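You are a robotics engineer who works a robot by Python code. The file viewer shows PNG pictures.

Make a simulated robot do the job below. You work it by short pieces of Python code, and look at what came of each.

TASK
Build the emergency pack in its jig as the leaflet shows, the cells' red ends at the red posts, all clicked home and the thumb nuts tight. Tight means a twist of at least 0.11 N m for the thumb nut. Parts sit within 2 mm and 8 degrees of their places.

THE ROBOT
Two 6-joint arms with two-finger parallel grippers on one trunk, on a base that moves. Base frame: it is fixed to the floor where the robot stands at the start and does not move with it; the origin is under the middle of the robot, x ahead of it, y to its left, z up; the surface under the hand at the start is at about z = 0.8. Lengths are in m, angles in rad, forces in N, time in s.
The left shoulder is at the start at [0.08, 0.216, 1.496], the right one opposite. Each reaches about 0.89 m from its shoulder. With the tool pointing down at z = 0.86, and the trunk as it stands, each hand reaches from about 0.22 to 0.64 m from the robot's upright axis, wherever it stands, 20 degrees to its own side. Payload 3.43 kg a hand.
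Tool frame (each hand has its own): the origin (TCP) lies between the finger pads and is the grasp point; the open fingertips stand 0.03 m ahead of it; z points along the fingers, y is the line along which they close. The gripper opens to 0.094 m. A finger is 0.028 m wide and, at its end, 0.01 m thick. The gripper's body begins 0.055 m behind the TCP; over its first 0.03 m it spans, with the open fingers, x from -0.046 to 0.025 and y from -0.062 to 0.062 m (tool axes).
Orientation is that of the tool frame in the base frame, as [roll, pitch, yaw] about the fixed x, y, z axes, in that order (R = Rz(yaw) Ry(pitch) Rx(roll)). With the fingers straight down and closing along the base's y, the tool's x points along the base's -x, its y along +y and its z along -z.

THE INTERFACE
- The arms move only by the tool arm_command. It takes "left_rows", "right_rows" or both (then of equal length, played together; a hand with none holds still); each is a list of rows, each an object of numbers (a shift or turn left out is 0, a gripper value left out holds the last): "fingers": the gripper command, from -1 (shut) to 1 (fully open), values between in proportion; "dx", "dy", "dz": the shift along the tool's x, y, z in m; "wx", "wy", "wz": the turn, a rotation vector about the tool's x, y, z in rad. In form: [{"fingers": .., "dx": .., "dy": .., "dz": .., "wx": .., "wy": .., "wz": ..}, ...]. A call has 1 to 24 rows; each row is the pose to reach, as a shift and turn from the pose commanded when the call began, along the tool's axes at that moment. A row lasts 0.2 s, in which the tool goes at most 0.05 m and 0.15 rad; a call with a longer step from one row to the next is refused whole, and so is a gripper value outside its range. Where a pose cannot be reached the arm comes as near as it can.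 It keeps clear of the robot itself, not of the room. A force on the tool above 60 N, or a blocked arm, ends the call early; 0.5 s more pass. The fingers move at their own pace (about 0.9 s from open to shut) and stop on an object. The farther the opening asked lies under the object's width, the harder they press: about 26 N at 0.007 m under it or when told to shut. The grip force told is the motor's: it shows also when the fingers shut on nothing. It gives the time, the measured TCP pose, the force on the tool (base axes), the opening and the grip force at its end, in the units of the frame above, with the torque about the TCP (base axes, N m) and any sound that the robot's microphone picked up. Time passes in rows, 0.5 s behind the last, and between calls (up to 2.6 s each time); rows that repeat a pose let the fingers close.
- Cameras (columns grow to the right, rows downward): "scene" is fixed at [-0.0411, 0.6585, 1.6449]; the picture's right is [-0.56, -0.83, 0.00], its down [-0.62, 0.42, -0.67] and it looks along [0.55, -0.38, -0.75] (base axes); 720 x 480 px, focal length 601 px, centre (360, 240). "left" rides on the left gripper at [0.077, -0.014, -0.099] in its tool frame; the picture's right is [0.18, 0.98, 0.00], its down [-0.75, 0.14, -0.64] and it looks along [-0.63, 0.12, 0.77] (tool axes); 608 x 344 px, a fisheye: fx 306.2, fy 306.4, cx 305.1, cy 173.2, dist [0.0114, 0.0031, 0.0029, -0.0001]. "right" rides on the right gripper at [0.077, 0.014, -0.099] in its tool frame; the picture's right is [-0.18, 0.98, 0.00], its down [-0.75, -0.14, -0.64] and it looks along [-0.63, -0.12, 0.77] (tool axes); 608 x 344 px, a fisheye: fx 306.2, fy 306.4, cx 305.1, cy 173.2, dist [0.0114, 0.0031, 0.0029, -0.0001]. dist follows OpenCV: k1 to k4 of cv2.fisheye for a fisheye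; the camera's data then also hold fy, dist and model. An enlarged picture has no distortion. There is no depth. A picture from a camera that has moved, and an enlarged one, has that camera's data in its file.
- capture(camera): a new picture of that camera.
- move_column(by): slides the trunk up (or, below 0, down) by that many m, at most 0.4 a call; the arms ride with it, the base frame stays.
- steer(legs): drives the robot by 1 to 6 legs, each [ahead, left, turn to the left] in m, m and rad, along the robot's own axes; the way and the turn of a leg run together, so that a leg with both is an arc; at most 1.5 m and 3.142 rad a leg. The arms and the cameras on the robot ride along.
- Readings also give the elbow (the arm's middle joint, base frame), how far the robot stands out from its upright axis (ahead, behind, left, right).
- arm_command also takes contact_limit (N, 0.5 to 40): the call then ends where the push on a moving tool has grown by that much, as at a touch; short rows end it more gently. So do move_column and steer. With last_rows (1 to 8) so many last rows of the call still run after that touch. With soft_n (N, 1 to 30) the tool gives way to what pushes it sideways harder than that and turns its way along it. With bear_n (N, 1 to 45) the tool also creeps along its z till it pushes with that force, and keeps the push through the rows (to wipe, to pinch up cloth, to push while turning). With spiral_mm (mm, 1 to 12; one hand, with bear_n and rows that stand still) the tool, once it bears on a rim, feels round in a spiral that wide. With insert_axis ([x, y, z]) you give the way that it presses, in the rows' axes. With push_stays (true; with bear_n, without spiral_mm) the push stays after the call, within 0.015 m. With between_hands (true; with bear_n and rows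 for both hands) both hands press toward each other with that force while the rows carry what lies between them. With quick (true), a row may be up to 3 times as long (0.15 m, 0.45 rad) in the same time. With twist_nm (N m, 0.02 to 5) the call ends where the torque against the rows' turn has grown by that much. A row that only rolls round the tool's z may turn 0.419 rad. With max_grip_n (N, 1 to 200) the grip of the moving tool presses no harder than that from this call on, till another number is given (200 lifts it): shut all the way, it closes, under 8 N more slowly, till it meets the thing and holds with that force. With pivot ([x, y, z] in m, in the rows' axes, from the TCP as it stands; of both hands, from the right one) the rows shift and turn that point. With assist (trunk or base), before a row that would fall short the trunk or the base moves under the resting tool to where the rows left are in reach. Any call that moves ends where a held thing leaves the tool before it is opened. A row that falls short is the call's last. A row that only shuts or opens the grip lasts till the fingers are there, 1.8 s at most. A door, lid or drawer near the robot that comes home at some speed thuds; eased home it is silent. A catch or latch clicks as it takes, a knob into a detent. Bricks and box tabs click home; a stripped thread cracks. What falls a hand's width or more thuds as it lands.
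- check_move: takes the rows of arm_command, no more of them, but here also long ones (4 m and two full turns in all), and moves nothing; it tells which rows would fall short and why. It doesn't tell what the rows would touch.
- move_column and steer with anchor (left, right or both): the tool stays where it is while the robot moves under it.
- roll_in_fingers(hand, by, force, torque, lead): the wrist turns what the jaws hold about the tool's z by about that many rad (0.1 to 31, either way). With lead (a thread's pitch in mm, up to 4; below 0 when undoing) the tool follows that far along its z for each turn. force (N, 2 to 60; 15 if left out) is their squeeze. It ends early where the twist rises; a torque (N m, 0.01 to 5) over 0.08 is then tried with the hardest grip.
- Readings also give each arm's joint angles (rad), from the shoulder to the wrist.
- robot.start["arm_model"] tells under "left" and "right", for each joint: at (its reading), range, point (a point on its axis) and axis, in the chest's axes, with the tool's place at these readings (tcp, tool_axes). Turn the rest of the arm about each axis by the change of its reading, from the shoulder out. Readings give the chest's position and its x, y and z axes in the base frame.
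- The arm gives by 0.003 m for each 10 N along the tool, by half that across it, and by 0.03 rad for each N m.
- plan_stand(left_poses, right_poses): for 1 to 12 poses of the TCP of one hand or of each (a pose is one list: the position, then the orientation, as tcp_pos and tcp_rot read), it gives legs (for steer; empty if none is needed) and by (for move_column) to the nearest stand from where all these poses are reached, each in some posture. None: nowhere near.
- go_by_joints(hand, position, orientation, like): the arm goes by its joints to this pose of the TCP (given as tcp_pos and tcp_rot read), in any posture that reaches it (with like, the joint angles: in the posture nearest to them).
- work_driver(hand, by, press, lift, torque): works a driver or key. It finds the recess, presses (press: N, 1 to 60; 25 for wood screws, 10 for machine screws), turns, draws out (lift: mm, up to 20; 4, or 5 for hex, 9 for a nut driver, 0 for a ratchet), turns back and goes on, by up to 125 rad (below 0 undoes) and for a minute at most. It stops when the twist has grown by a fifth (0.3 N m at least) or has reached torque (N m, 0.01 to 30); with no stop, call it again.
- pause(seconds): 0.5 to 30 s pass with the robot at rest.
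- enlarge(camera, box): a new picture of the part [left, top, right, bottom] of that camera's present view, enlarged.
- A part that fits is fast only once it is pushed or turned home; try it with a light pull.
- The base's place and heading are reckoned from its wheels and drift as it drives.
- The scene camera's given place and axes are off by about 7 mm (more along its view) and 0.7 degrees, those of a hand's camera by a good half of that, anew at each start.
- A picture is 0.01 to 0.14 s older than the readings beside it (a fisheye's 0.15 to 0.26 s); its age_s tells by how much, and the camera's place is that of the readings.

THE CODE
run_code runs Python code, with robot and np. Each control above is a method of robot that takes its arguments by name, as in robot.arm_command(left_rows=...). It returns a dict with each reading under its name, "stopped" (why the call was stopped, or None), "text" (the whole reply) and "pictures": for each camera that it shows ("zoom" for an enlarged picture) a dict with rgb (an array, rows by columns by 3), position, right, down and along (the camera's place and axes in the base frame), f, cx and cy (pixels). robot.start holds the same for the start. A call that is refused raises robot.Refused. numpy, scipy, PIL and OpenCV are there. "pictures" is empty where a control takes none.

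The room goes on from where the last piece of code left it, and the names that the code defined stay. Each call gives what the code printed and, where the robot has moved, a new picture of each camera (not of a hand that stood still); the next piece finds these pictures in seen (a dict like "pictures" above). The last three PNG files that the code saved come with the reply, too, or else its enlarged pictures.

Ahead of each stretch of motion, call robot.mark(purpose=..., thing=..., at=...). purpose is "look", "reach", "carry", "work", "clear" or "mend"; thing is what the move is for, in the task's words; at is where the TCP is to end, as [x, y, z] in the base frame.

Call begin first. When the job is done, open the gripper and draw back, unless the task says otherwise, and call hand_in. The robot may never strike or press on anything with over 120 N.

Request:
begin()

```text
The code runs in /workdir/runs/start0.
t: 0.0
left_tcp_pos: [0.3912, 0.4277, 1.0193]
left_tcp_rot: [3.142, 0.0, -3.141]
left_force: [-1.0, -0.6, -0.5]
left_torque: [-0.01, -0.01, 0.01]
left_finger_gap: 0.0943
left_gripper_force: 0.0
left_joint angles: [0.595, 0.087, 0.0, 1.874, 0.0, -1.962, -0.595]
left_elbow: [0.1384, 0.2547, 1.1355]
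right_tcp_pos: [0.546, -0.0345, 1.0852]
right_tcp_rot: [3.141, 0.001, -3.141]
right_force: [-0.1, 0.9, 0.9]
right_torque: [-0.02, 0.02, -0.02]
right_finger_gap: 0.0938
right_gripper_force: 0.0
right_joint angles: [-0.37, 0.469, 0.0, 1.543, 0.0, -2.011, 0.37]
right_elbow: [0.2619, -0.1438, 1.1884]
trunk travel left (down, up): [-0.827, 0.013]
robot x, y, heading: [-0.0012, 0.0041, -0.004]
stands out: [0.597, 0.332, 0.489, 0.306]
chest position: [0.0002, -0.0002, 1.495]
chest axes: [[1.0, 0.0, -0.0002], [0.0, 1.0, -0.0001], [0.0002, 0.0001, 1.0]]
at 0 s; pictures: scene, right, left
```

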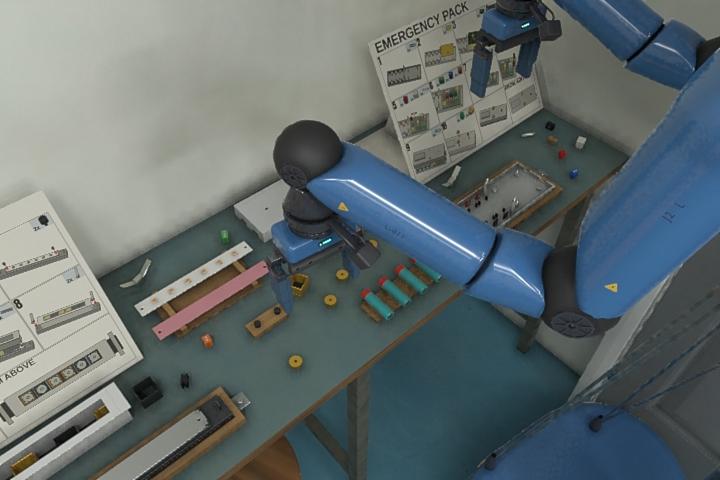

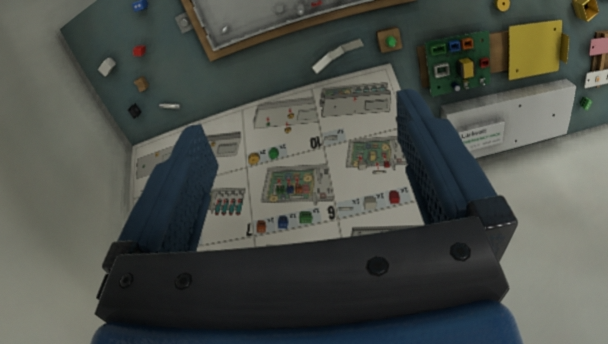

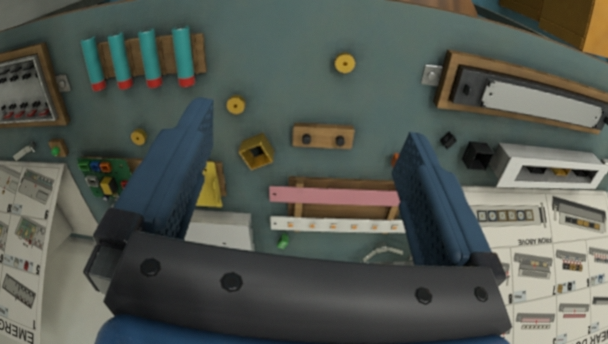

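```python
import json, os
from PIL import Image
print(robot.start.keys())
for k,v in robot.start.items():
    if k not in('pictures','text'): print(k, v)
for c,p in robot.start['pictures'].items():
    print(c, {k:v for k,v in p.items() if k!='rgb'})
def zoom(cam, box, name=None):
    r=robot.enlarge(camera=cam, box=box)
    p=r['pictures']['zoom']
    if name: Image.fromarray(p['rgb']).save(name+'.png')
    return p
z=zoom('scene',[360,0,560,190],'z1')
print({k:v for k,v in z.items() if k!='rgb'}, z['rgb'].shape)
z=zoom('scene',[420,100,620,250],'z2')
z=zoom('scene',[220,170,460,370],'z3')
```

```text
dict_keys(['stopped', 'text', 't', 'left_tcp_pos', 'left_tcp_rot', 'left_force', 'left_torque', 'left_finger_gap', 'left_gripper_force', 'left_joint angles', 'left_elbow', 'right_tcp_pos', 'right_tcp_rot', 'right_force', 'right_torque', 'right_finger_gap', 'right_gripper_force', 'right_joint angles', 'right_elbow', 'trunk travel left (down, up)', 'robot x, y, heading', 'stands out', 'chest position', 'chest axes', 'pictures', 'arm_model'])
stopped None
t 0.0
left_tcp_pos [0.3912, 0.4277, 1.0193]
left_tcp_rot [3.142, 0.0, -3.141]
left_force [-1.0, -0.6, -0.5]
left_torque [-0.01, -0.01, 0.01]
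left_finger_gap 0.0943
left_gripper_force 0.0
left_joint angles [0.595, 0.087, 0.0, 1.874, 0.0, -1.962, -0.595]
left_elbow [0.1384, 0.2547, 1.1355]
right_tcp_pos [0.546, -0.0345, 1.0852]
right_tcp_rot [3.141, 0.001, -3.141]
right_force [-0.1, 0.9, 0.9]
right_torque [-0.02, 0.02, -0.02]
right_finger_gap 0.0938
right_gripper_force 0.0
right_joint angles [-0.37, 0.469, 0.0, 1.543, 0.0, -2.011, 0.37]
right_elbow [0.2619, -0.1438, 1.1884]
trunk travel left (down, up) [-0.827, 0.013]
robot x, y, heading [-0.0012, 0.0041, -0.004]
stands out [0.597, 0.332, 0.489, 0.306]
chest position [0.0002, -0.0002, 1.495]
chest axes [[1.0, 0.0, -0.0002], [0.0, 1.0, -0.0001], [0.0002, 0.0001, 1.0]]
arm_model {'left': {'at': [0.59568, 0.08796, 0.0, 1.87431, -0.00017, -1.9621, -0.59603], 'range': [[-1.8675, 1.8675], [-1.15192, 2.16421], [0.0, 0.0], [0.03491, 2.56563], [-2.86234, 2.86234], [-2.00713, 2.00713], [-3.00197, 3.00197]], 'point': [[0.0796, 0.2155, 0.1021], [0.0797, 0.2155, 0.0002], [0.0876, 0.2209, -0.1081], [0.1366, 0.2541, -0.3575], [0.2261, 0.3147, -0.3529], [0.3913, 0.4267, -0.2705], [0.3913, 0.4267, -0.3405]], 'axis': [[-0.0002, -0.0001, 1.0], [0.561, -0.8278, 0.0001], [0.0, 0.0, 0.0], [0.561, -0.8278, 0.0001], [-0.7651, -0.5186, -0.3818], [0.5611, -0.8278, -0.0001], [-0.0003, -0.0003, 1.0]], 'slides': [False, False, False, False, False, False, False], 'tcp': [0.3913, 0.4267, -0.4755], 'tool_axes': [[-1.0, 0.0003, -0.0003], [0.0003, 1.0, 0.0003], [0.0003, 0.0003, -1.0]]}, 'right': {'at': [-0.36984, 0.46967, 0.0, 1.54217, 0.0, -2.00992, 0.36984], 'range': [[-1.8675, 1.8675], [-1.15192, 2.16421], [0.0, 0.0], [0.03491, 2.56563], [-2.86234, 2.86234], [-2.00713, 2.00713], [-3.00197, 3.00197]], 'point': [[0.0796, -0.2158, 0.1021], [0.0797, -0.2158, 0.0002], [0.1256, -0.198, -0.0967], [0.2635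, -0.1445, -0.3062], [0.3639, -0.1056, -0.2963], [0.5459, -0.035, -0.204], [0.5461, -0.035, -0.274]], 'axis': [[0.0002, 0.0001, -1.0], [0.3614, -0.9324, 0.0], [0.0, 0.0, 0.0], [0.3614, -0.9324, 0.0], [0.8431, 0.3268, 0.4271], [0.3614, -0.9324, 0.0], [0.002, 0.0007, -1.0]], 'slides': [False, False, False, False, False, False, False], 'tcp': [0.5463, -0.0349, -0.409], 'tool_axes': [[-1.0, 0.0, -0.002], [0.0, 1.0, 0.0007], [0.002, 0.0007, -1.0]]}}
scene {'position': array([-0.0411,  0.6585,  1.6449]), 'right': array([-0.5639, -0.8259,  0.    ]), 'down': array([-0.6154,  0.4201, -0.6669]), 'along': array([ 0.5508, -0.3761, -0.7451]), 'f': 600.8, 'cx': 360.0, 'cy': 240.0, 'age_s': 0.022}
right {'position': array([ 0.4704, -0.0201,  1.1867]), 'right': array([ 1.846e-01,  9.828e-01, -3.000e-04]), 'down': array([ 0.7531, -0.1413,  0.6425]), 'along': array([ 0.6314, -0.1188, -0.7663]), 'f': 306.2, 'cx': 305.1, 'cy': 173.2, 'fy': 306.4, 'dist': array([ 0.0114,  0.0031,  0.0029, -0.0001]), 'model': 'fisheye', 'age_s': 0.177}
left {'position': array([0.3139, 0.413 , 1.1201]), 'right': array([-1.831e-01,  9.831e-01,  1.000e-04]), 'down': array([0.754 , 0.1403, 0.6418]), 'along': array([ 0.6309,  0.1175, -0.7669]), 'f': 306.2, 'cx': 305.1, 'cy': 173.2, 'fy': 306.4, 'dist': array([ 0.0114,  0.0031,  0.0029, -0.0001]), 'model': 'fisheye', 'age_s': 0.229}
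{'position': array([-0.0411,  0.6585,  1.6449]), 'right': array([-0.5639, -0.8259,  0.    ]), 'down': array([-0.6154,  0.4201, -0.6669]), 'along': array([ 0.5508, -0.3761, -0.7451]), 'f': 1517.8, 'cx': 107.4, 'cy': 606.3, 'age_s': 0.022} (480, 720, 3)
at 0 s; pictures: z1.png, z2.png, z3.png
```

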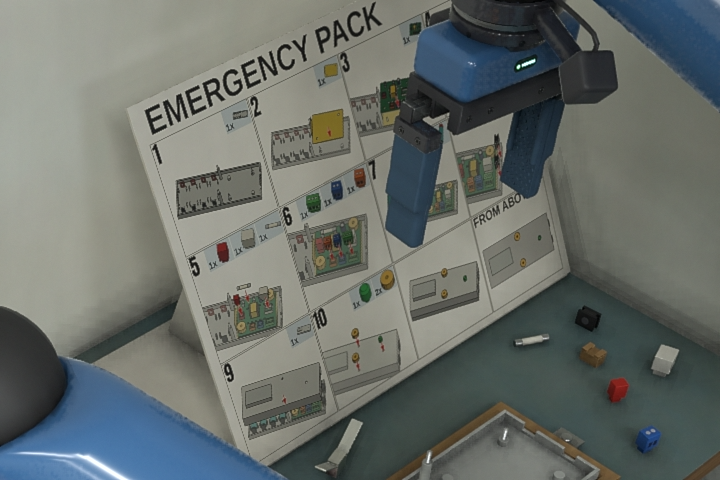

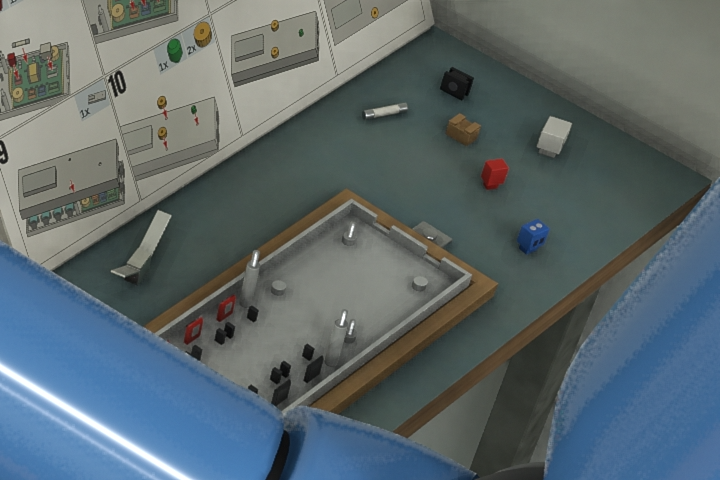

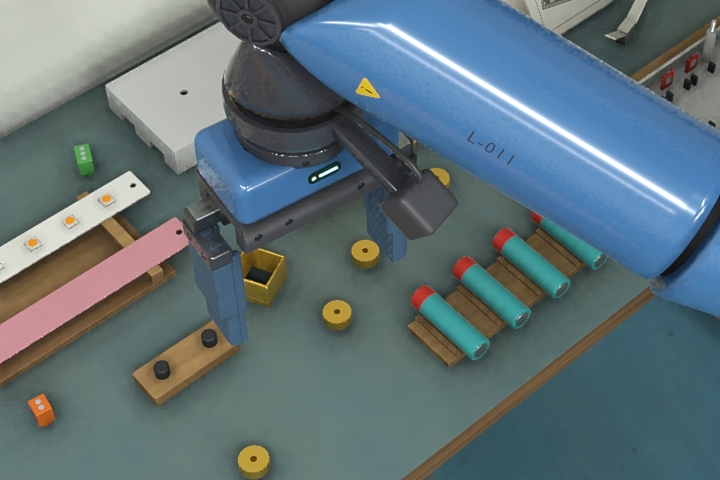

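```python
z=zoom('scene',[380,30,470,90],'z1')
z=zoom('scene',[385,80,475,140],'z2')
z=zoom('scene',[405,115,495,175],'z3')
```

```text
at 0 s; pictures: z1.png, z2.png, z3.png
```

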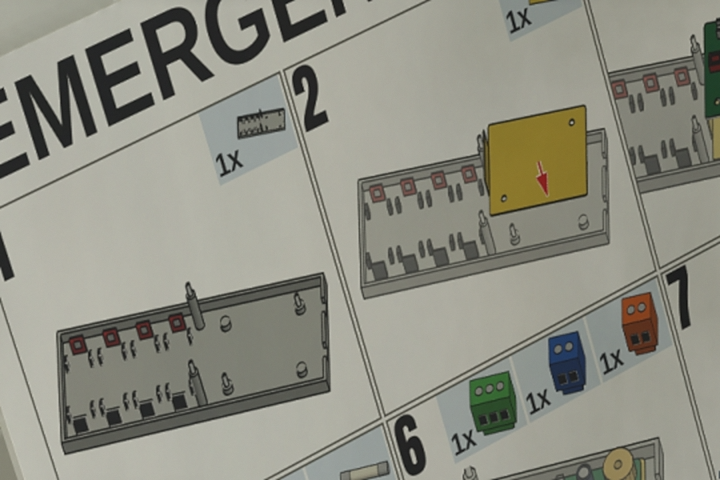

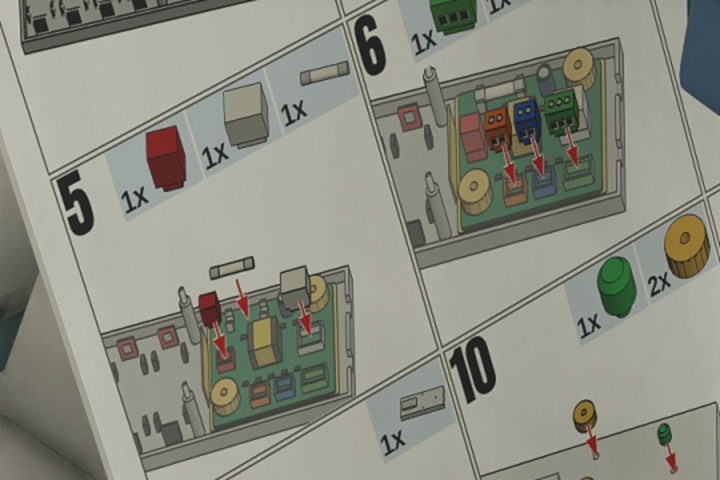

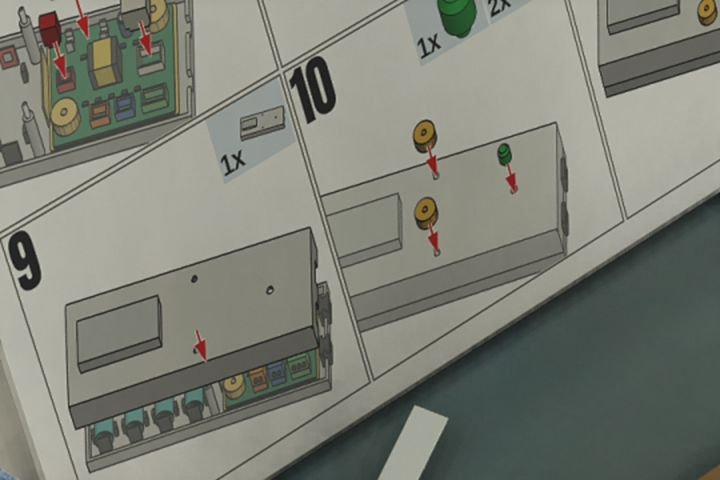

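```python
def zoomr(cam, box, name):
    p=zoom(cam,box)
    Image.fromarray(p['rgb'][::-1,::-1]).save(name+'.png'); return p
z=zoomr('right',[230,120,420,240],'z1')
z=zoomr('right',[120,110,310,240],'z2')
z=zoomr('right',[230,60,420,170],'z3')
print(z['rgb'].shape, z['f'])
```

```text
(608, 608, 3) 901.9
at 0 s; pictures: z1.png, z2.png, z3.png
```

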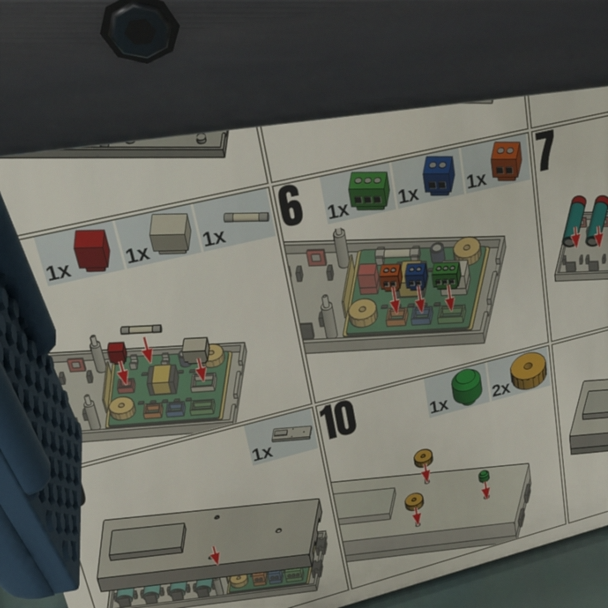

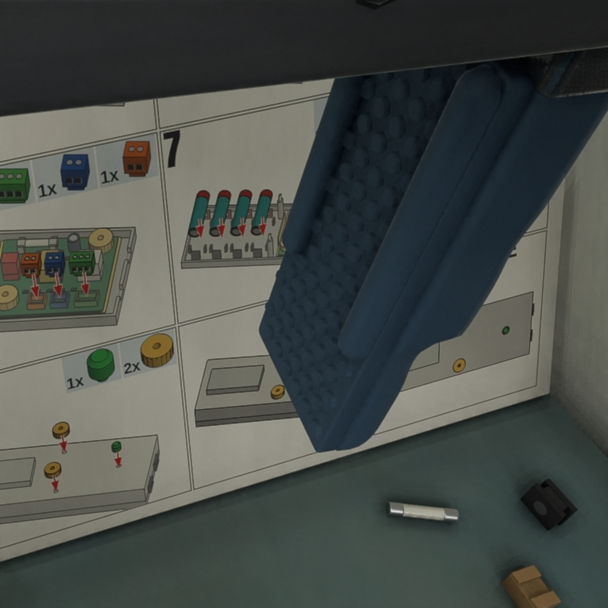

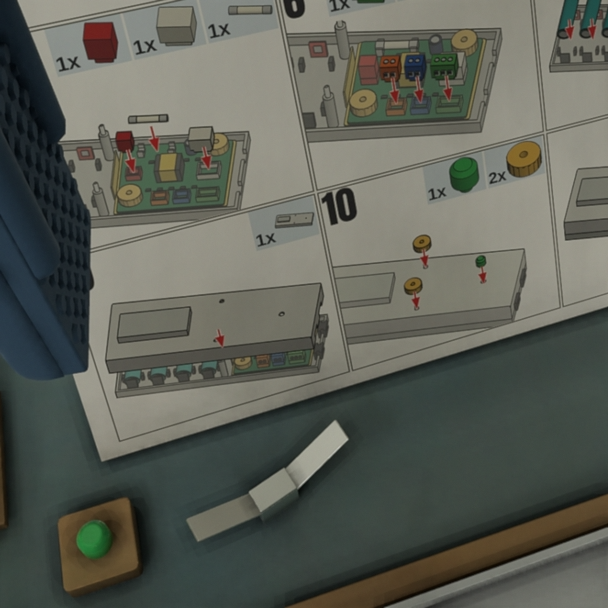

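```python
z=zoom('scene',[435,10,525,70],'z1')
z=zoom('scene',[470,35,560,95],'z2')
z=zoom('scene',[465,70,555,130],'z3')
```

```text
at 0 s; pictures: z1.png, z2.png, z3.png
```

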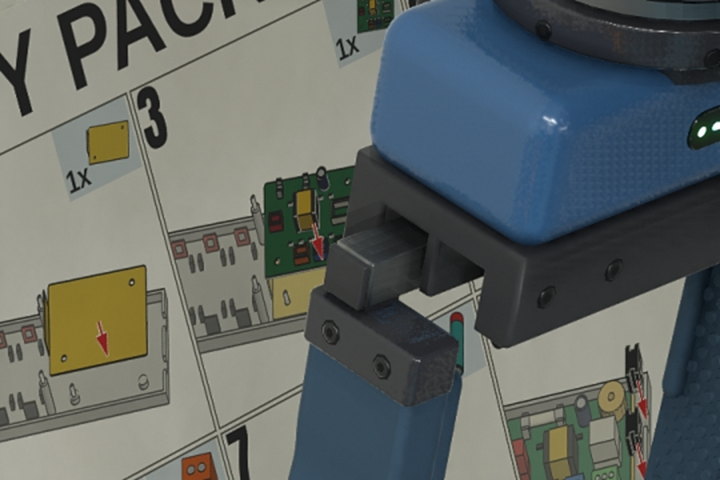

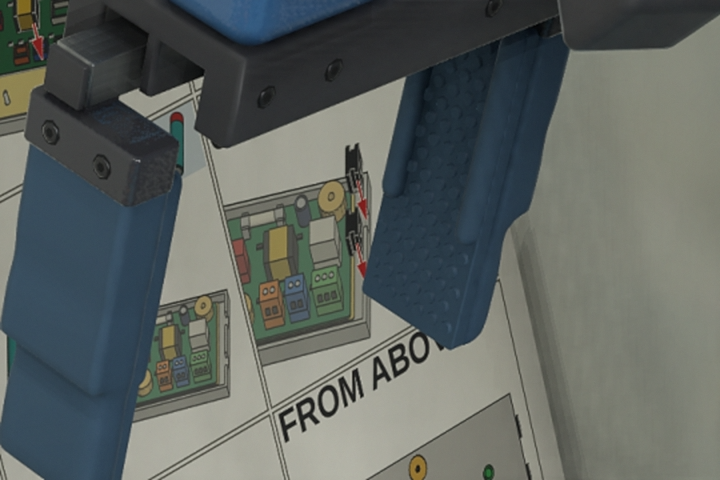

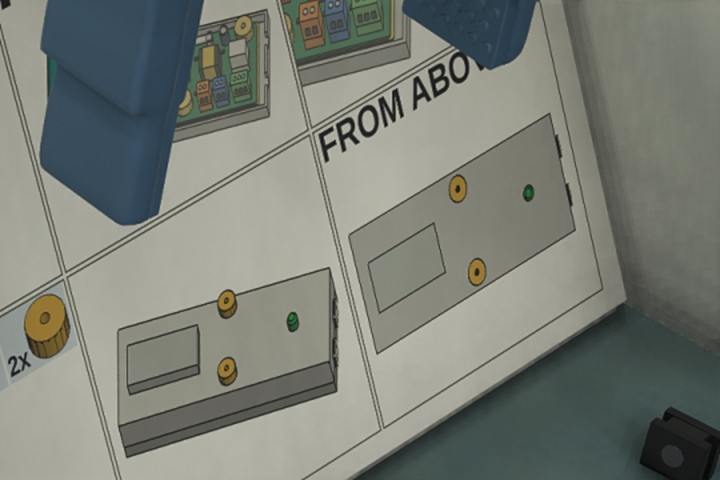

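```python
z=zoomr('right',[410,0,600,170],'z1')
z=zoomr('right',[80,0,230,130],'z2')
z=zoomr('left',[0,10,260,250],'z3')
```

```text
at 0 s; pictures: z1.png, z2.png, z3.png
```

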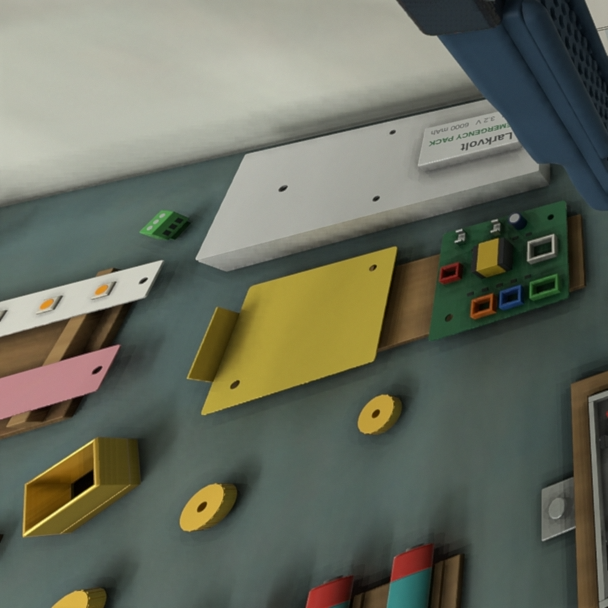

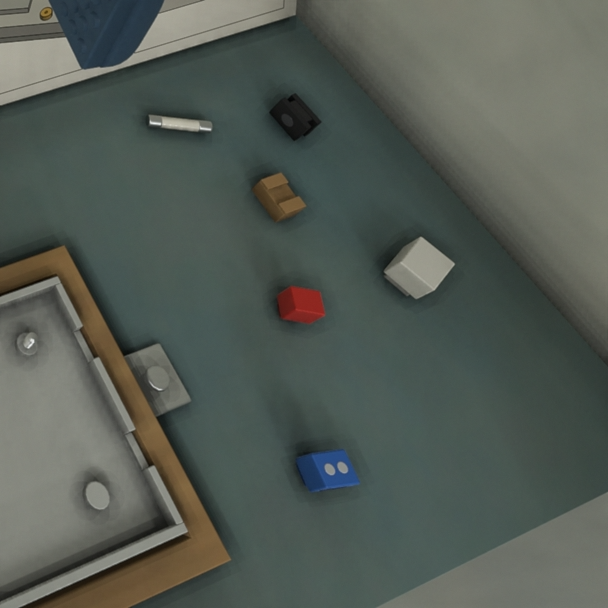

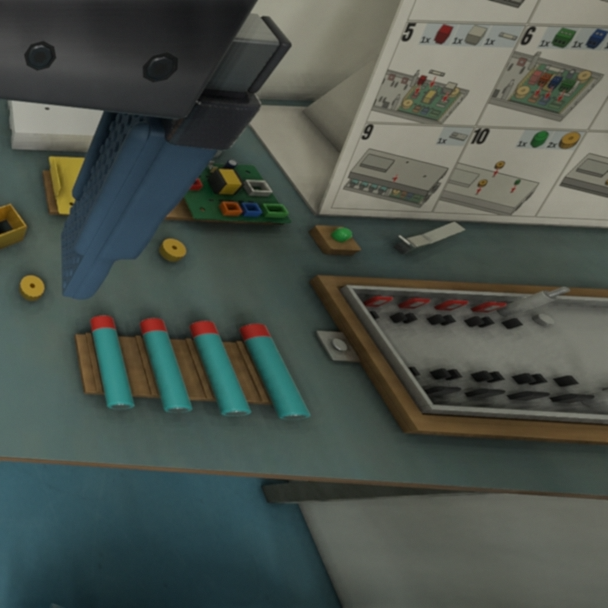

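```python
import cv2
from scipy.spatial.transform import Rotation as Rot
from scipy.optimize import least_squares
np.set_printoptions(precision=4, suppress=True, linewidth=150)
def camR(p): 
    R=np.array([p['right'],p['down'],p['along']],float).T
    u,s,vt=np.linalg.svd(R); return u@vt
def proj(p,X):
    X=np.asarray(X,float); sh=X.shape[:-1]
    Y=(X.reshape(-1,3)-p['position'])@camR(p)
    if p.get('model')=='fisheye':
        r=np.hypot(Y[:,0],Y[:,1]); th=np.arctan2(r,Y[:,2]); k=p['dist']
        td=th*(1+k[0]*th**2+k[1]*th**4+k[2]*th**6+k[3]*th**8)
        s=td/np.maximum(r,1e-12)
        uv=np.stack([p['f']*Y[:,0]*s+p['cx'],p['fy']*Y[:,1]*s+p['cy']],1)
    else:
        zz=np.where(Y[:,2]>1e-6,Y[:,2],1e-6)
        uv=np.stack([p['f']*Y[:,0]/zz+p['cx'],p['f']*Y[:,1]/zz+p['cy']],1)
    return uv.reshape(sh+(2,))
def ray(p,uv):
    u,v=uv
    if p.get('model')=='fisheye':
        a=(u-p['cx'])/p['f']; b=(v-p['cy'])/p['fy']; td=np.hypot(a,b); th=td;k=p['dist']
        for i in range(20): th=td/(1+k[0]*th**2+k[1]*th**4+k[2]*th**6+k[3]*th**8)
        d=np.array([a/td*np.sin(th),b/td*np.sin(th),np.cos(th)])
    else:
        d=np.array([(u-p['cx'])/p['f'],(v-p['cy'])/p['f'],1.]); d/=np.linalg.norm(d)
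    return camR(p)@d
def onz(p,uv,z):
    d=ray(p,uv); return p['position']+d*(z-p['position'][2])/d[2]
def tri(obs):
    A=np.zeros((3,3));b=np.zeros(3)
    for p,uv in obs:
        d=ray(p,uv);M=np.eye(3)-np.outer(d,d);A+=M;b+=M@p['position']
    X=np.linalg.solve(A,b)
    return X,[np.round(proj(p,X)-uv,1) for p,uv in obs]
def ortho(p,x0,x1,y0,y1,z,res=0.001,grid=0.05,name=None,gain=1.0):
    # picture up = +x, picture left = +y
    xs=np.arange(x1,x0,-res); ys=np.arange(y1,y0,-res)
    X=np.stack(list(np.meshgrid(xs,ys,indexing='ij'))+[np.full((len(xs),len(ys)),z)],-1)
    uv=proj(p,X).astype(np.float32)
    im=cv2.remap(np.ascontiguousarray(p['rgb']),uv[...,0],uv[...,1],cv2.INTER_CUBIC)
    im=np.clip(im.astype(float)*gain,0,255).astype(np.uint8)
    if grid:
        ov=im.copy()
        for x in np.arange(np.ceil(x0/grid)*grid,x1,grid):
            r=int(round((x1-x)/res)); cv2.line(ov,(0,r),(im.shape[1],r),(255,255,0),1)
        for y in np.arange(np.ceil(y0/grid)*grid,y1,grid):
            c=int(round((y1-y)/res)); cv2.line(ov,(c,0),(c,im.shape[0]),(255,255,0),1)
        im=cv2.addWeighted(ov,0.3,im,0.7,0)
        for x in np.arange(np.ceil(x0/grid)*grid,x1,grid):
            r=int(round((x1-x)/res)); cv2.putText(im,'%.3f'%x,(0,r-2),cv2.FONT_HERSHEY_SIMPLEX,0.35,(255,255,0),1)
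        for y in np.arange(np.ceil(y0/grid)*grid,y1,grid):
            c=int(round((y1-y)/res)); cv2.putText(im,'%.3f'%y,(c+2,10),cv2.FONT_HERSHEY_SIMPLEX,0.35,(255,255,0),1)
    if name: Image.fromarray(im).save(name+'.png')
    return im
S0=robot.start['pictures']
ortho(S0['scene'],0.2,0.8,-0.35,0.85,0.8,name='z1',gain=1.3)
ortho(S0['left'],0.2,0.8,-0.35,0.85,0.8,name='z2',gain=1.3)
ortho(S0['right'],0.2,0.8,-0.35,0.85,0.8,name='z3',gain=1.3);
```

```text
at 0 s; pictures: z1.png, z2.png, z3.png
```

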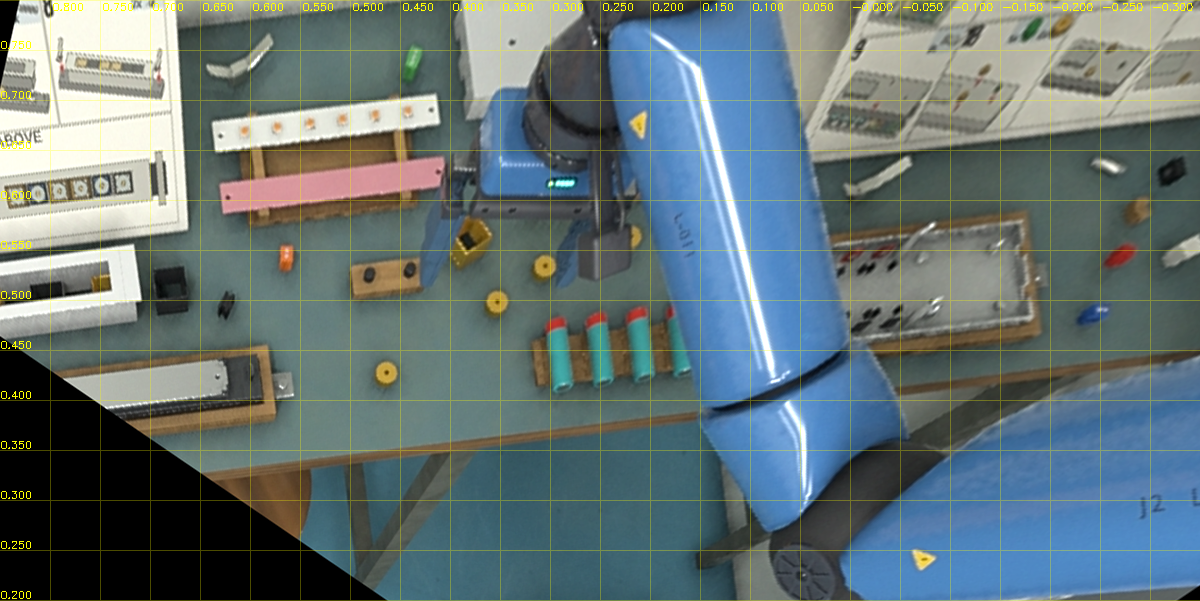

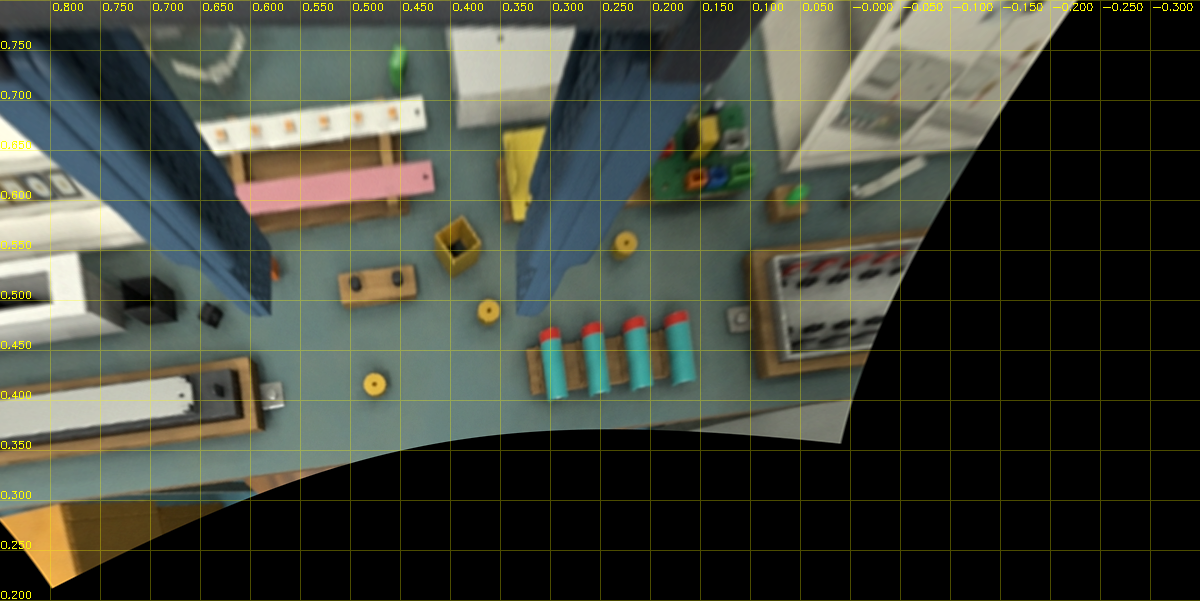

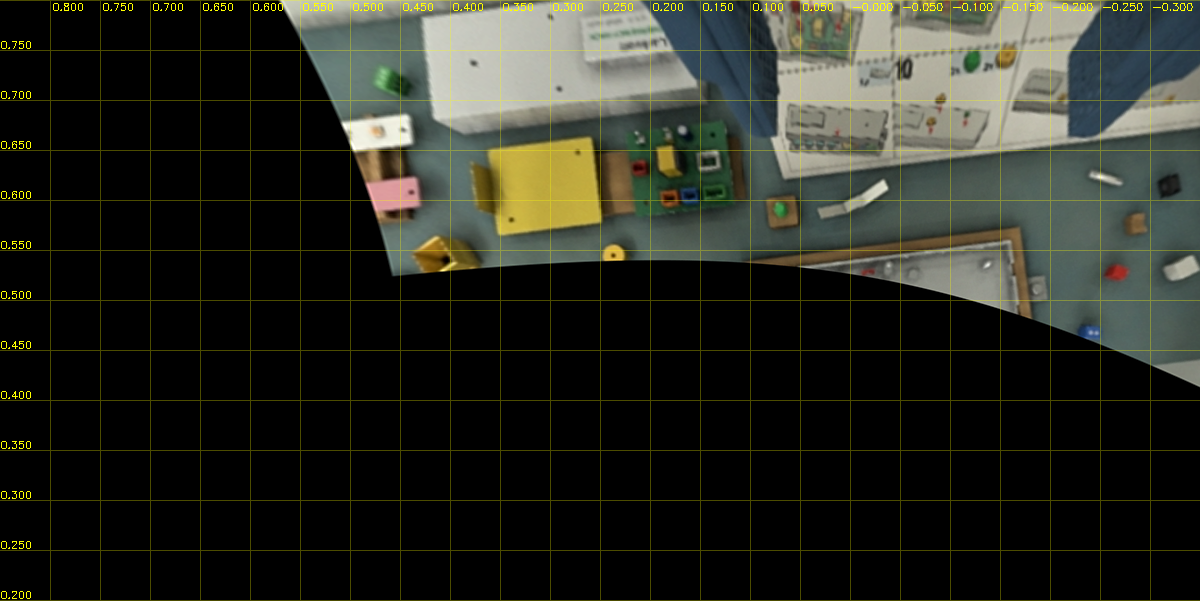

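```python
AM=robot.start['arm_model']
def fk_all(hand,q,chest=(0,0,1.495)):
    m=AM[hand]; T=np.eye(4); pts=[]
    for i in range(7):
        ax=np.array(m['axis'][i]); pt=np.array(m['point'][i])
        pts.append(T[:3,:3]@pt+T[:3,3]+chest)
        if np.linalg.norm(ax)<0.5: continue
        R=Rot.from_rotvec(ax/np.linalg.norm(ax)*(q[i]-m['at'][i])).as_matrix()
        Ti=np.eye(4);Ti[:3,:3]=R;Ti[:3,3]=pt-R@pt
        T=T@Ti
    return T[:3,:3]@np.array(m['tcp'])+T[:3,3]+chest, T[:3,:3]@np.array(m['tool_axes']).T, pts
def Rdown(yaw,tilt=0):
    # yaw=0: tool x along -x base
    return Rot.from_euler('z',yaw).as_matrix()@Rot.from_euler('y',-tilt).as_matrix()@np.diag([-1.,1,-1])
def ik(hand,P,R,chest=(0,0,1.495),q0=None):
    m=AM[hand]; idx=[0,1,3,4,5,6]
    lo=np.array([m['range'][i][0] for i in idx]);hi=np.array([m['range'][i][1] for i in idx])
    q0=np.array(m['at'] if q0 is None else q0)
    def f(x):
        q=np.zeros(7);q[idx]=x;p,r,_=fk_all(hand,q,chest)
        return np.r_[p-P,0.3*Rot.from_matrix(r@R.T).as_rotvec()]
    s=least_squares(f,np.clip(q0[idx],lo+1e-3,hi-1e-3),bounds=(lo,hi))
    q=np.zeros(7);q[idx]=s.x
    return q,np.linalg.norm(s.fun),fk_all(hand,q,chest)[2][3]
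for ch in [(0,0,1.495),(0,0,1.35),(0,0,1.25),(0.05,0,1.35),(0.06,0.03,1.3)]:
    print(ch)
    for hand,P in [('left',(0.72,0.45,0.835)),('left',(0.72,0.19,0.87)),('left',(0.49,0.63,0.835)),('left',(0.62,0.34,0.85)),('left',(0.52,-0.15,0.85)),('left',(0.44,0.2,0.85)),('left',(0.44,0.2,0.95)),('right',(0.61,-0.32,0.835)),('right',(0.47,-0.24,0.835)),('right',(0.47,-0.24,0.95))]:
        q,e,el=ik(hand,np.array(P),Rdown(0),ch)
        print('  ',hand,P,'err %.4f'%e,q,el)
z=zoom('scene',[440,150,560,230],'z1')
z=zoomr('left',[0,30,100,130],'z2')
z=zoomr('right',[415,15,510,105],'z3')
```

```text
(0, 0, 1.495)
   left (0.72, 0.45, 0.835) err 0.1204 [ 0.3512  0.8522  0.      0.2179 -0.     -0.8964 -0.3511] [0.3587 0.3177 1.2846]
   left (0.72, 0.19, 0.87) err 0.0723 [-0.0397  0.8705  0.      0.2178  0.     -0.9776  0.0397] [0.3804 0.2036 1.29  ]
   left (0.49, 0.63, 0.835) err 0.0496 [ 0.7906  0.7928  0.      0.2178 -0.0001 -0.9369 -0.7905] [0.2796 0.4175 1.2673]
   left (0.62, 0.34, 0.85) err 0.0213 [ 0.2266  0.7919  0.      0.2178 -0.     -0.9773 -0.2265] [0.3563 0.2793 1.267 ]
   left (0.52, -0.15, 0.85) err 0.0336 [-0.6927  0.804   0.      0.2179  0.0002 -0.9707  0.6927] [0.3003 0.0324 1.2704]
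   left (0.44, 0.2, 0.85) err 0.0000 [-0.0428  0.0387  0.      1.3966  0.0001 -1.4355  0.0429] [0.1307 0.2133 1.1345]
   left (0.44, 0.2, 0.95) err 0.0000 [-0.0428  0.0129  0.      1.7416  0.0001 -1.7547  0.0429] [0.1214 0.2137 1.1333]
   right (0.61, -0.32, 0.835) err 0.0201 [ 0.194   0.763   0.      0.2177 -0.0001 -0.9506 -0.194 ] [ 0.3518 -0.2692  1.2589]
   right (0.47, -0.24, 0.835) err 0.0000 [ 0.0619  0.142   0.      1.2209 -0.     -1.363  -0.0619] [ 0.1675 -0.2212  1.1416]
   right (0.47, -0.24, 0.95) err 0.0000 [ 0.0619  0.0965  0.      1.6431 -0.     -1.7398 -0.0619] [ 0.1514 -0.2202  1.138 ]
(0, 0, 1.35)
   left (0.72, 0.45, 0.835) err 0.0558 [ 0.3512  1.0299  0.      0.2179 -0.     -1.1537 -0.3511] [0.3893 0.3289 1.1954]
   left (0.72, 0.19, 0.87) err 0.0114 [-0.0397  1.0609  0.      0.2178  0.0001 -1.2588  0.0397] [0.4138 0.2022 1.2057]
   left (0.49, 0.63, 0.835) err 0.0000 [ 0.7905  0.7351  0.      0.7428 -0.0001 -1.4782 -0.7905] [0.27   0.4078 1.1063]
   left (0.62, 0.34, 0.85) err 0.0000 [ 0.2266  0.6003  0.      1.0328  0.     -1.6333 -0.2266] [0.3089 0.2684 1.0721]
   left (0.52, -0.15, 0.85) err 0.0000 [-0.6926  0.6714  0.      0.9072  0.0002 -1.5788  0.6927] [0.2755 0.053  1.0895]
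   left (0.44, 0.2, 0.85) err 0.0000 [-0.0428  0.0298  0.      1.8645  0.0001 -1.8945  0.0429] [0.1275 0.2135 0.9891]
   left (0.44, 0.2, 0.95) err 0.0453 [-0.0428  0.0426  0.      2.0709  0.0001 -2.0071  0.0429] [0.1321 0.2133 0.9898]
   right (0.61, -0.32, 0.835) err 0.0000 [ 0.194   0.5515  0.      1.0695 -0.     -1.6211 -0.194 ] [ 0.297  -0.2585  1.0609]
   right (0.47, -0.24, 0.835) err 0.0000 [ 0.0619  0.1048  0.      1.7273 -0.     -1.8322 -0.0619] [ 0.1544 -0.2204  0.9936]
   right (0.47, -0.24, 0.95) err 0.0412 [ 0.0619  0.137   0.      1.9644 -0.     -2.0071 -0.0619] [ 0.1658 -0.2211  0.9962]
(0, 0, 1.25)
   left (0.72, 0.45, 0.835) err 0.0249 [ 0.3511  1.1658  0.      0.2178 -0.     -1.339  -0.3511] [0.4061 0.3351 1.1415]
   left (0.72, 0.19, 0.87) err 0.0000 [-0.0397  0.9776  0.      0.6985  0.0001 -1.6764  0.0397] [0.4006 0.2028 1.0784]
   left (0.49, 0.63, 0.835) err 0.0000 [ 0.7905  0.7165  0.      1.0917 -0.0001 -1.8084 -0.7905] [0.2668 0.4045 1.0013]
   left (0.62, 0.34, 0.85) err 0.0000 [ 0.2266  0.6315  0.      1.2933  0.     -1.925  -0.2266] [0.3173 0.2703 0.9796]
   left (0.52, -0.15, 0.85) err 0.0000 [-0.6926  0.6872  0.      1.1929  0.0002 -1.8803  0.6927] [0.2786 0.0504 0.9936]
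   left (0.44, 0.2, 0.85) err 0.0453 [-0.0428  0.0426  0.      2.0709  0.0001 -2.0071  0.0429] [0.1321 0.2133 0.8898]
   left (0.44, 0.2, 0.95) err 0.1144 [-0.0428  0.0397  0.      2.2431  0.0001 -2.0071  0.0429] [0.1311 0.2133 0.8896]
   right (0.61, -0.32, 0.835) err 0.0000 [ 0.194   0.5785  0.      1.3382 -0.     -1.9169 -0.194 ] [ 0.3047 -0.26    0.967 ]
   right (0.47, -0.24, 0.835) err 0.0306 [ 0.0619  0.1376  0.      1.939  -0.     -2.0071 -0.0619] [ 0.166  -0.2211  0.8963]
   right (0.47, -0.24, 0.95) err 0.1103 [ 0.0619  0.1482  0.      2.1207 -0.0001 -2.0071 -0.0619] [ 0.1697 -0.2213  0.8972]
(0.05, 0, 1.35)
   left (0.72, 0.45, 0.835) err 0.0196 [ 0.3782  1.0101  0.      0.2178 -0.     -1.1945 -0.3782] [0.4332 0.3361 1.1889]
   left (0.72, 0.19, 0.87) err 0.0000 [-0.043   0.7455  0.      0.8344  0.0001 -1.5801  0.0431] [0.4025 0.2038 1.1091]
   left (0.49, 0.63, 0.835) err 0.0000 [ 0.8553  0.5843  0.      1.0134 -0.0001 -1.598  -0.8553] [0.2811 0.3897 1.0684]
   left (0.62, 0.34, 0.85) err 0.0000 [ 0.2488  0.4362  0.      1.3054  0.     -1.7419 -0.2488] [0.3106 0.2615 1.0374]
   left (0.52, -0.15, 0.85) err 0.0000 [-0.7524  0.5296  0.      1.1535  0.0002 -1.6832  0.7524] [0.2867 0.0686 1.0562]
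   left (0.44, 0.2, 0.85) err 0.0000 [-0.0497 -0.1058  0.      2.0102  0.0001 -1.9046  0.0498] [0.1283 0.2156 0.986 ]
   left (0.44, 0.2, 0.95) err 0.0477 [-0.0497 -0.11    0.      2.2318  0.0001 -2.0071  0.0498] [0.1267 0.2157 0.986 ]
   right (0.61, -0.32, 0.835) err 0.0000 [ 0.2136  0.3897  0.      1.331  -0.     -1.7209 -0.2136] [ 0.2978 -0.2522  1.029 ]
   right (0.47, -0.24, 0.835) err 0.0000 [ 0.071  -0.0306  0.      1.8843 -0.     -1.8539 -0.071 ] [ 0.1556 -0.2176  0.9868]
   right (0.47, -0.24, 0.95) err 0.0469 [ 0.071  -0.0172  0.      2.1357 -0.     -2.0071 -0.071 ] [ 0.1605 -0.2179  0.9872]
(0.06, 0.03, 1.3)
   left (0.72, 0.45, 0.835) err 0.0000 [ 0.3389  0.8669  0.      0.6504 -0.     -1.5175 -0.3389] [0.4228 0.3453 1.0939]
   left (0.72, 0.19, 0.87) err 0.0000 [-0.0952  0.71    0.      1.0563  0.0001 -1.7666  0.0952] [0.4028 0.2204 1.0496]
   left (0.49, 0.63, 0.835) err 0.0000 [ 0.8319  0.4901  0.      1.3286 -0.0001 -1.8189 -0.832 ] [0.2766 0.3958 0.9979]
   left (0.62, 0.34, 0.85) err 0.0000 [ 0.1944  0.4092  0.      1.5062  0.     -1.9156 -0.1944] [0.3145 0.2799 0.9825]
   left (0.52, -0.15, 0.85) err 0.0000 [-0.8048  0.5853  0.      1.2156  0.0002 -1.801   0.8048] [0.2999 0.079  1.0186]
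   left (0.44, 0.2, 0.85) err 0.0129 [-0.1502 -0.1096  0.      2.1473  0.0001 -2.0071  0.1502] [0.1369 0.246  0.936 ]
   left (0.44, 0.2, 0.95) err 0.0819 [-0.1501 -0.1484  0.      2.3543  0.0001 -2.0071  0.1502] [0.123  0.2481 0.9363]
   right (0.61, -0.32, 0.835) err 0.0000 [ 0.2779  0.399   0.      1.4742 -0.0001 -1.8734 -0.2779] [ 0.308  -0.2338  0.9806]
   right (0.47, -0.24, 0.835) err 0.0015 [ 0.1626 -0.0165  0.      2.027  -0.     -2.0071 -0.1626] [ 0.1704 -0.1908  0.9372]
   right (0.47, -0.24, 0.95) err 0.0818 [ 0.1626 -0.0474  0.      2.2519 -0.0001 -2.0071 -0.1626] [ 0.1593 -0.189   0.9364]
at 0 s; pictures: z1.png, z2.png, z3.png
```

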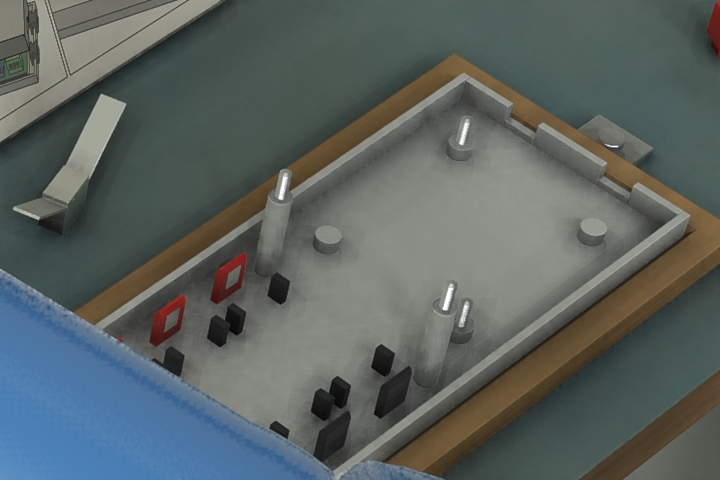

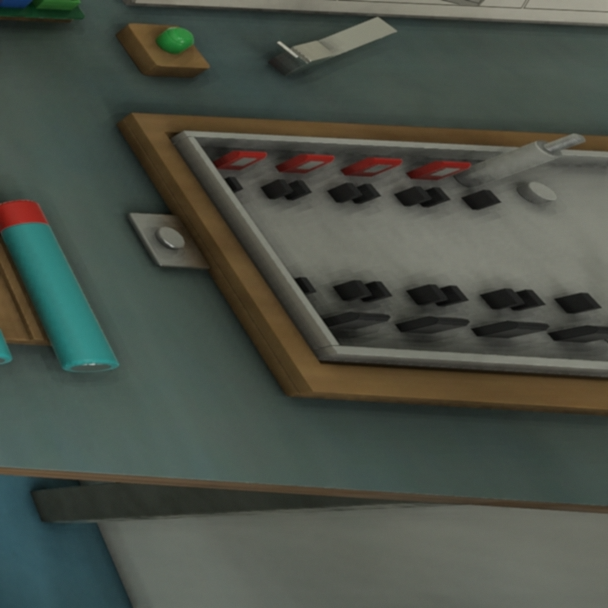

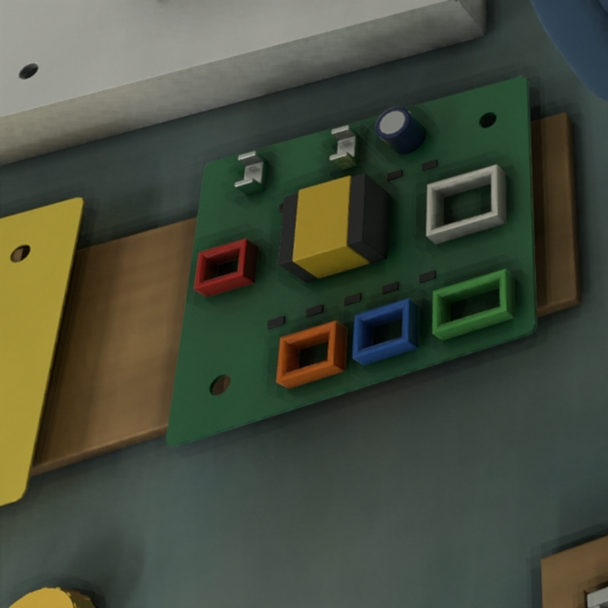

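```python
import time, pickle
def Rrpy(r): return Rot.from_euler('xyz',r).as_matrix()
last=robot.start
# nominal mounts
MNT={}
for h in('left','right'):
    p=S0[h]; Rt=Rrpy(last[h+'_tcp_rot'])
    print(h, Rt.T@(p['position']-last[h+'_tcp_pos']), '\n', (Rt.T@camR(p)).T)
t0=time.time()
r=robot.enlarge(camera='left', box=[200,60,300,160]); print(r.keys(), r['text'], time.time()-t0)
print({k:v for k,v in r['pictures']['zoom'].items() if k!='rgb'})
r=robot.capture(camera='left'); print(r.keys(), r['text'])
print({k:v for k,v in r['pictures']['left'].items() if k!='rgb'})
r=robot.enlarge(camera='left', box=[0,0,608,344]); print({k:v for k,v in r['pictures']['zoom'].items() if k!='rgb'},r['pictures']['zoom']['rgb'].shape)
r=robot.enlarge(camera='left', box=[250,100,350,156]); print({k:v for k,v in r['pictures']['zoom'].items() if k!='rgb'},r['pictures']['zoom']['rgb'].shape)
```

```text
left [ 0.0773 -0.0147 -0.1008] 
 [[ 0.1825  0.9832 -0.0005]
 [-0.754   0.1396 -0.6418]
 [-0.631   0.1175  0.7669]]
right [ 0.0755  0.0145 -0.1016] 
 [[-0.1852  0.9827  0.001 ]
 [-0.7537 -0.1414 -0.6418]
 [-0.6306 -0.1196  0.7668]]
dict_keys(['stopped', 'text', '5.51 times; it has an f, cx and cy of its own', 'pictures']) 5.51 times; it has an f, cx and cy of its own 0.8710429668426514
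{'position': array([0.3139, 0.413 , 1.1201]), 'right': array([-0.1831,  0.9831,  0.0001]), 'down': array([0.754 , 0.1403, 0.6418]), 'along': array([ 0.6309,  0.1175, -0.7669]), 'f': 1688.4, 'cx': 633.8, 'cy': 680.2, 'age_s': 0.229}
dict_keys(['stopped', 'text', 'taken', 'pictures']) taken
{'position': array([0.3139, 0.413 , 1.1201]), 'right': array([-0.1831,  0.9831,  0.0001]), 'down': array([0.754 , 0.1403, 0.6418]), 'along': array([ 0.6309,  0.1175, -0.7669]), 'f': 306.2, 'cx': 305.1, 'cy': 173.2, 'fy': 306.4, 'dist': array([ 0.0114,  0.0031,  0.0029, -0.0001]), 'model': 'fisheye', 'age_s': 0.229}
{'position': array([0.3139, 0.413 , 1.1201]), 'right': array([-0.1831,  0.9831,  0.0001]), 'down': array([0.754 , 0.1403, 0.6418]), 'along': array([ 0.6309,  0.1175, -0.7669]), 'f': 171.4, 'cx': 306.3, 'cy': 305.5, 'age_s': 0.229} (608, 608, 3)
{'position': array([0.3139, 0.413 , 1.1201]), 'right': array([-0.1831,  0.9831,  0.0001]), 'down': array([0.754 , 0.1403, 0.6418]), 'along': array([ 0.6309,  0.1175, -0.7669]), 'f': 1809.7, 'cx': 335.4, 'cy': 577.5, 'age_s': 0.229} (608, 608, 3)
at 0 s; pictures: 020_zoom.png, 022_zoom.png, 023_zoom.png
```

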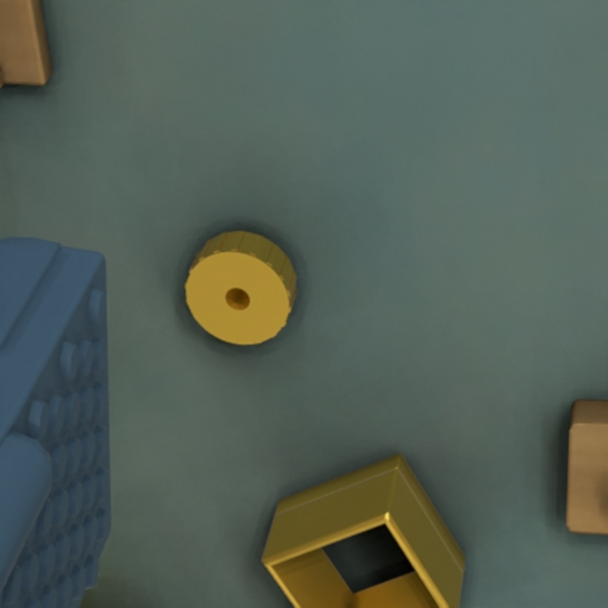

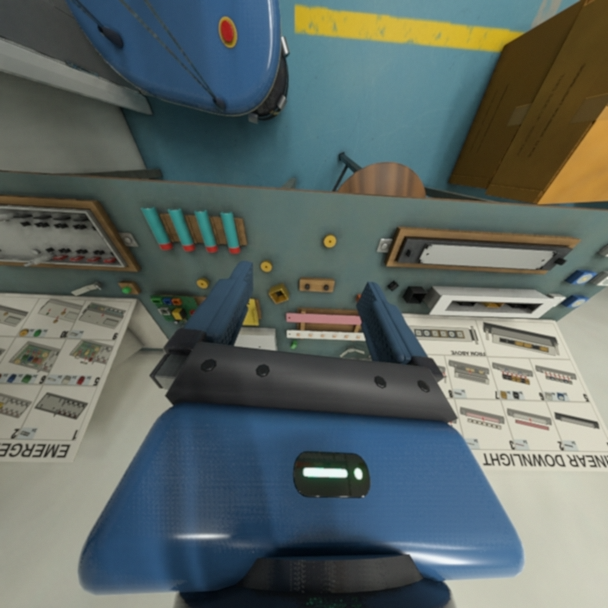

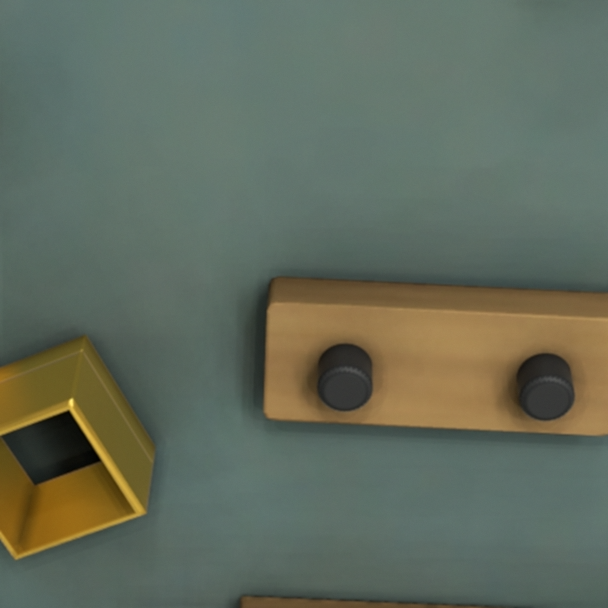

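```python
def pbox(p,X,half):
    # box round world point X in the camera's raw view
    u,v=proj(p,X); return [float(u-half),float(v-half),float(u+half),float(v+half)]
ZA={}
ZA['r_sheet']=zoom('right',[490,5,600,115],'z1')
ZA['l_sheet']=zoom('left',[170,130,280,240],'z2')
ZA['s_sheet']=zoom('scene',[215,185,335,265],'z3')
```

```text
at 0 s; pictures: z1.png, z2.png, z3.png
```

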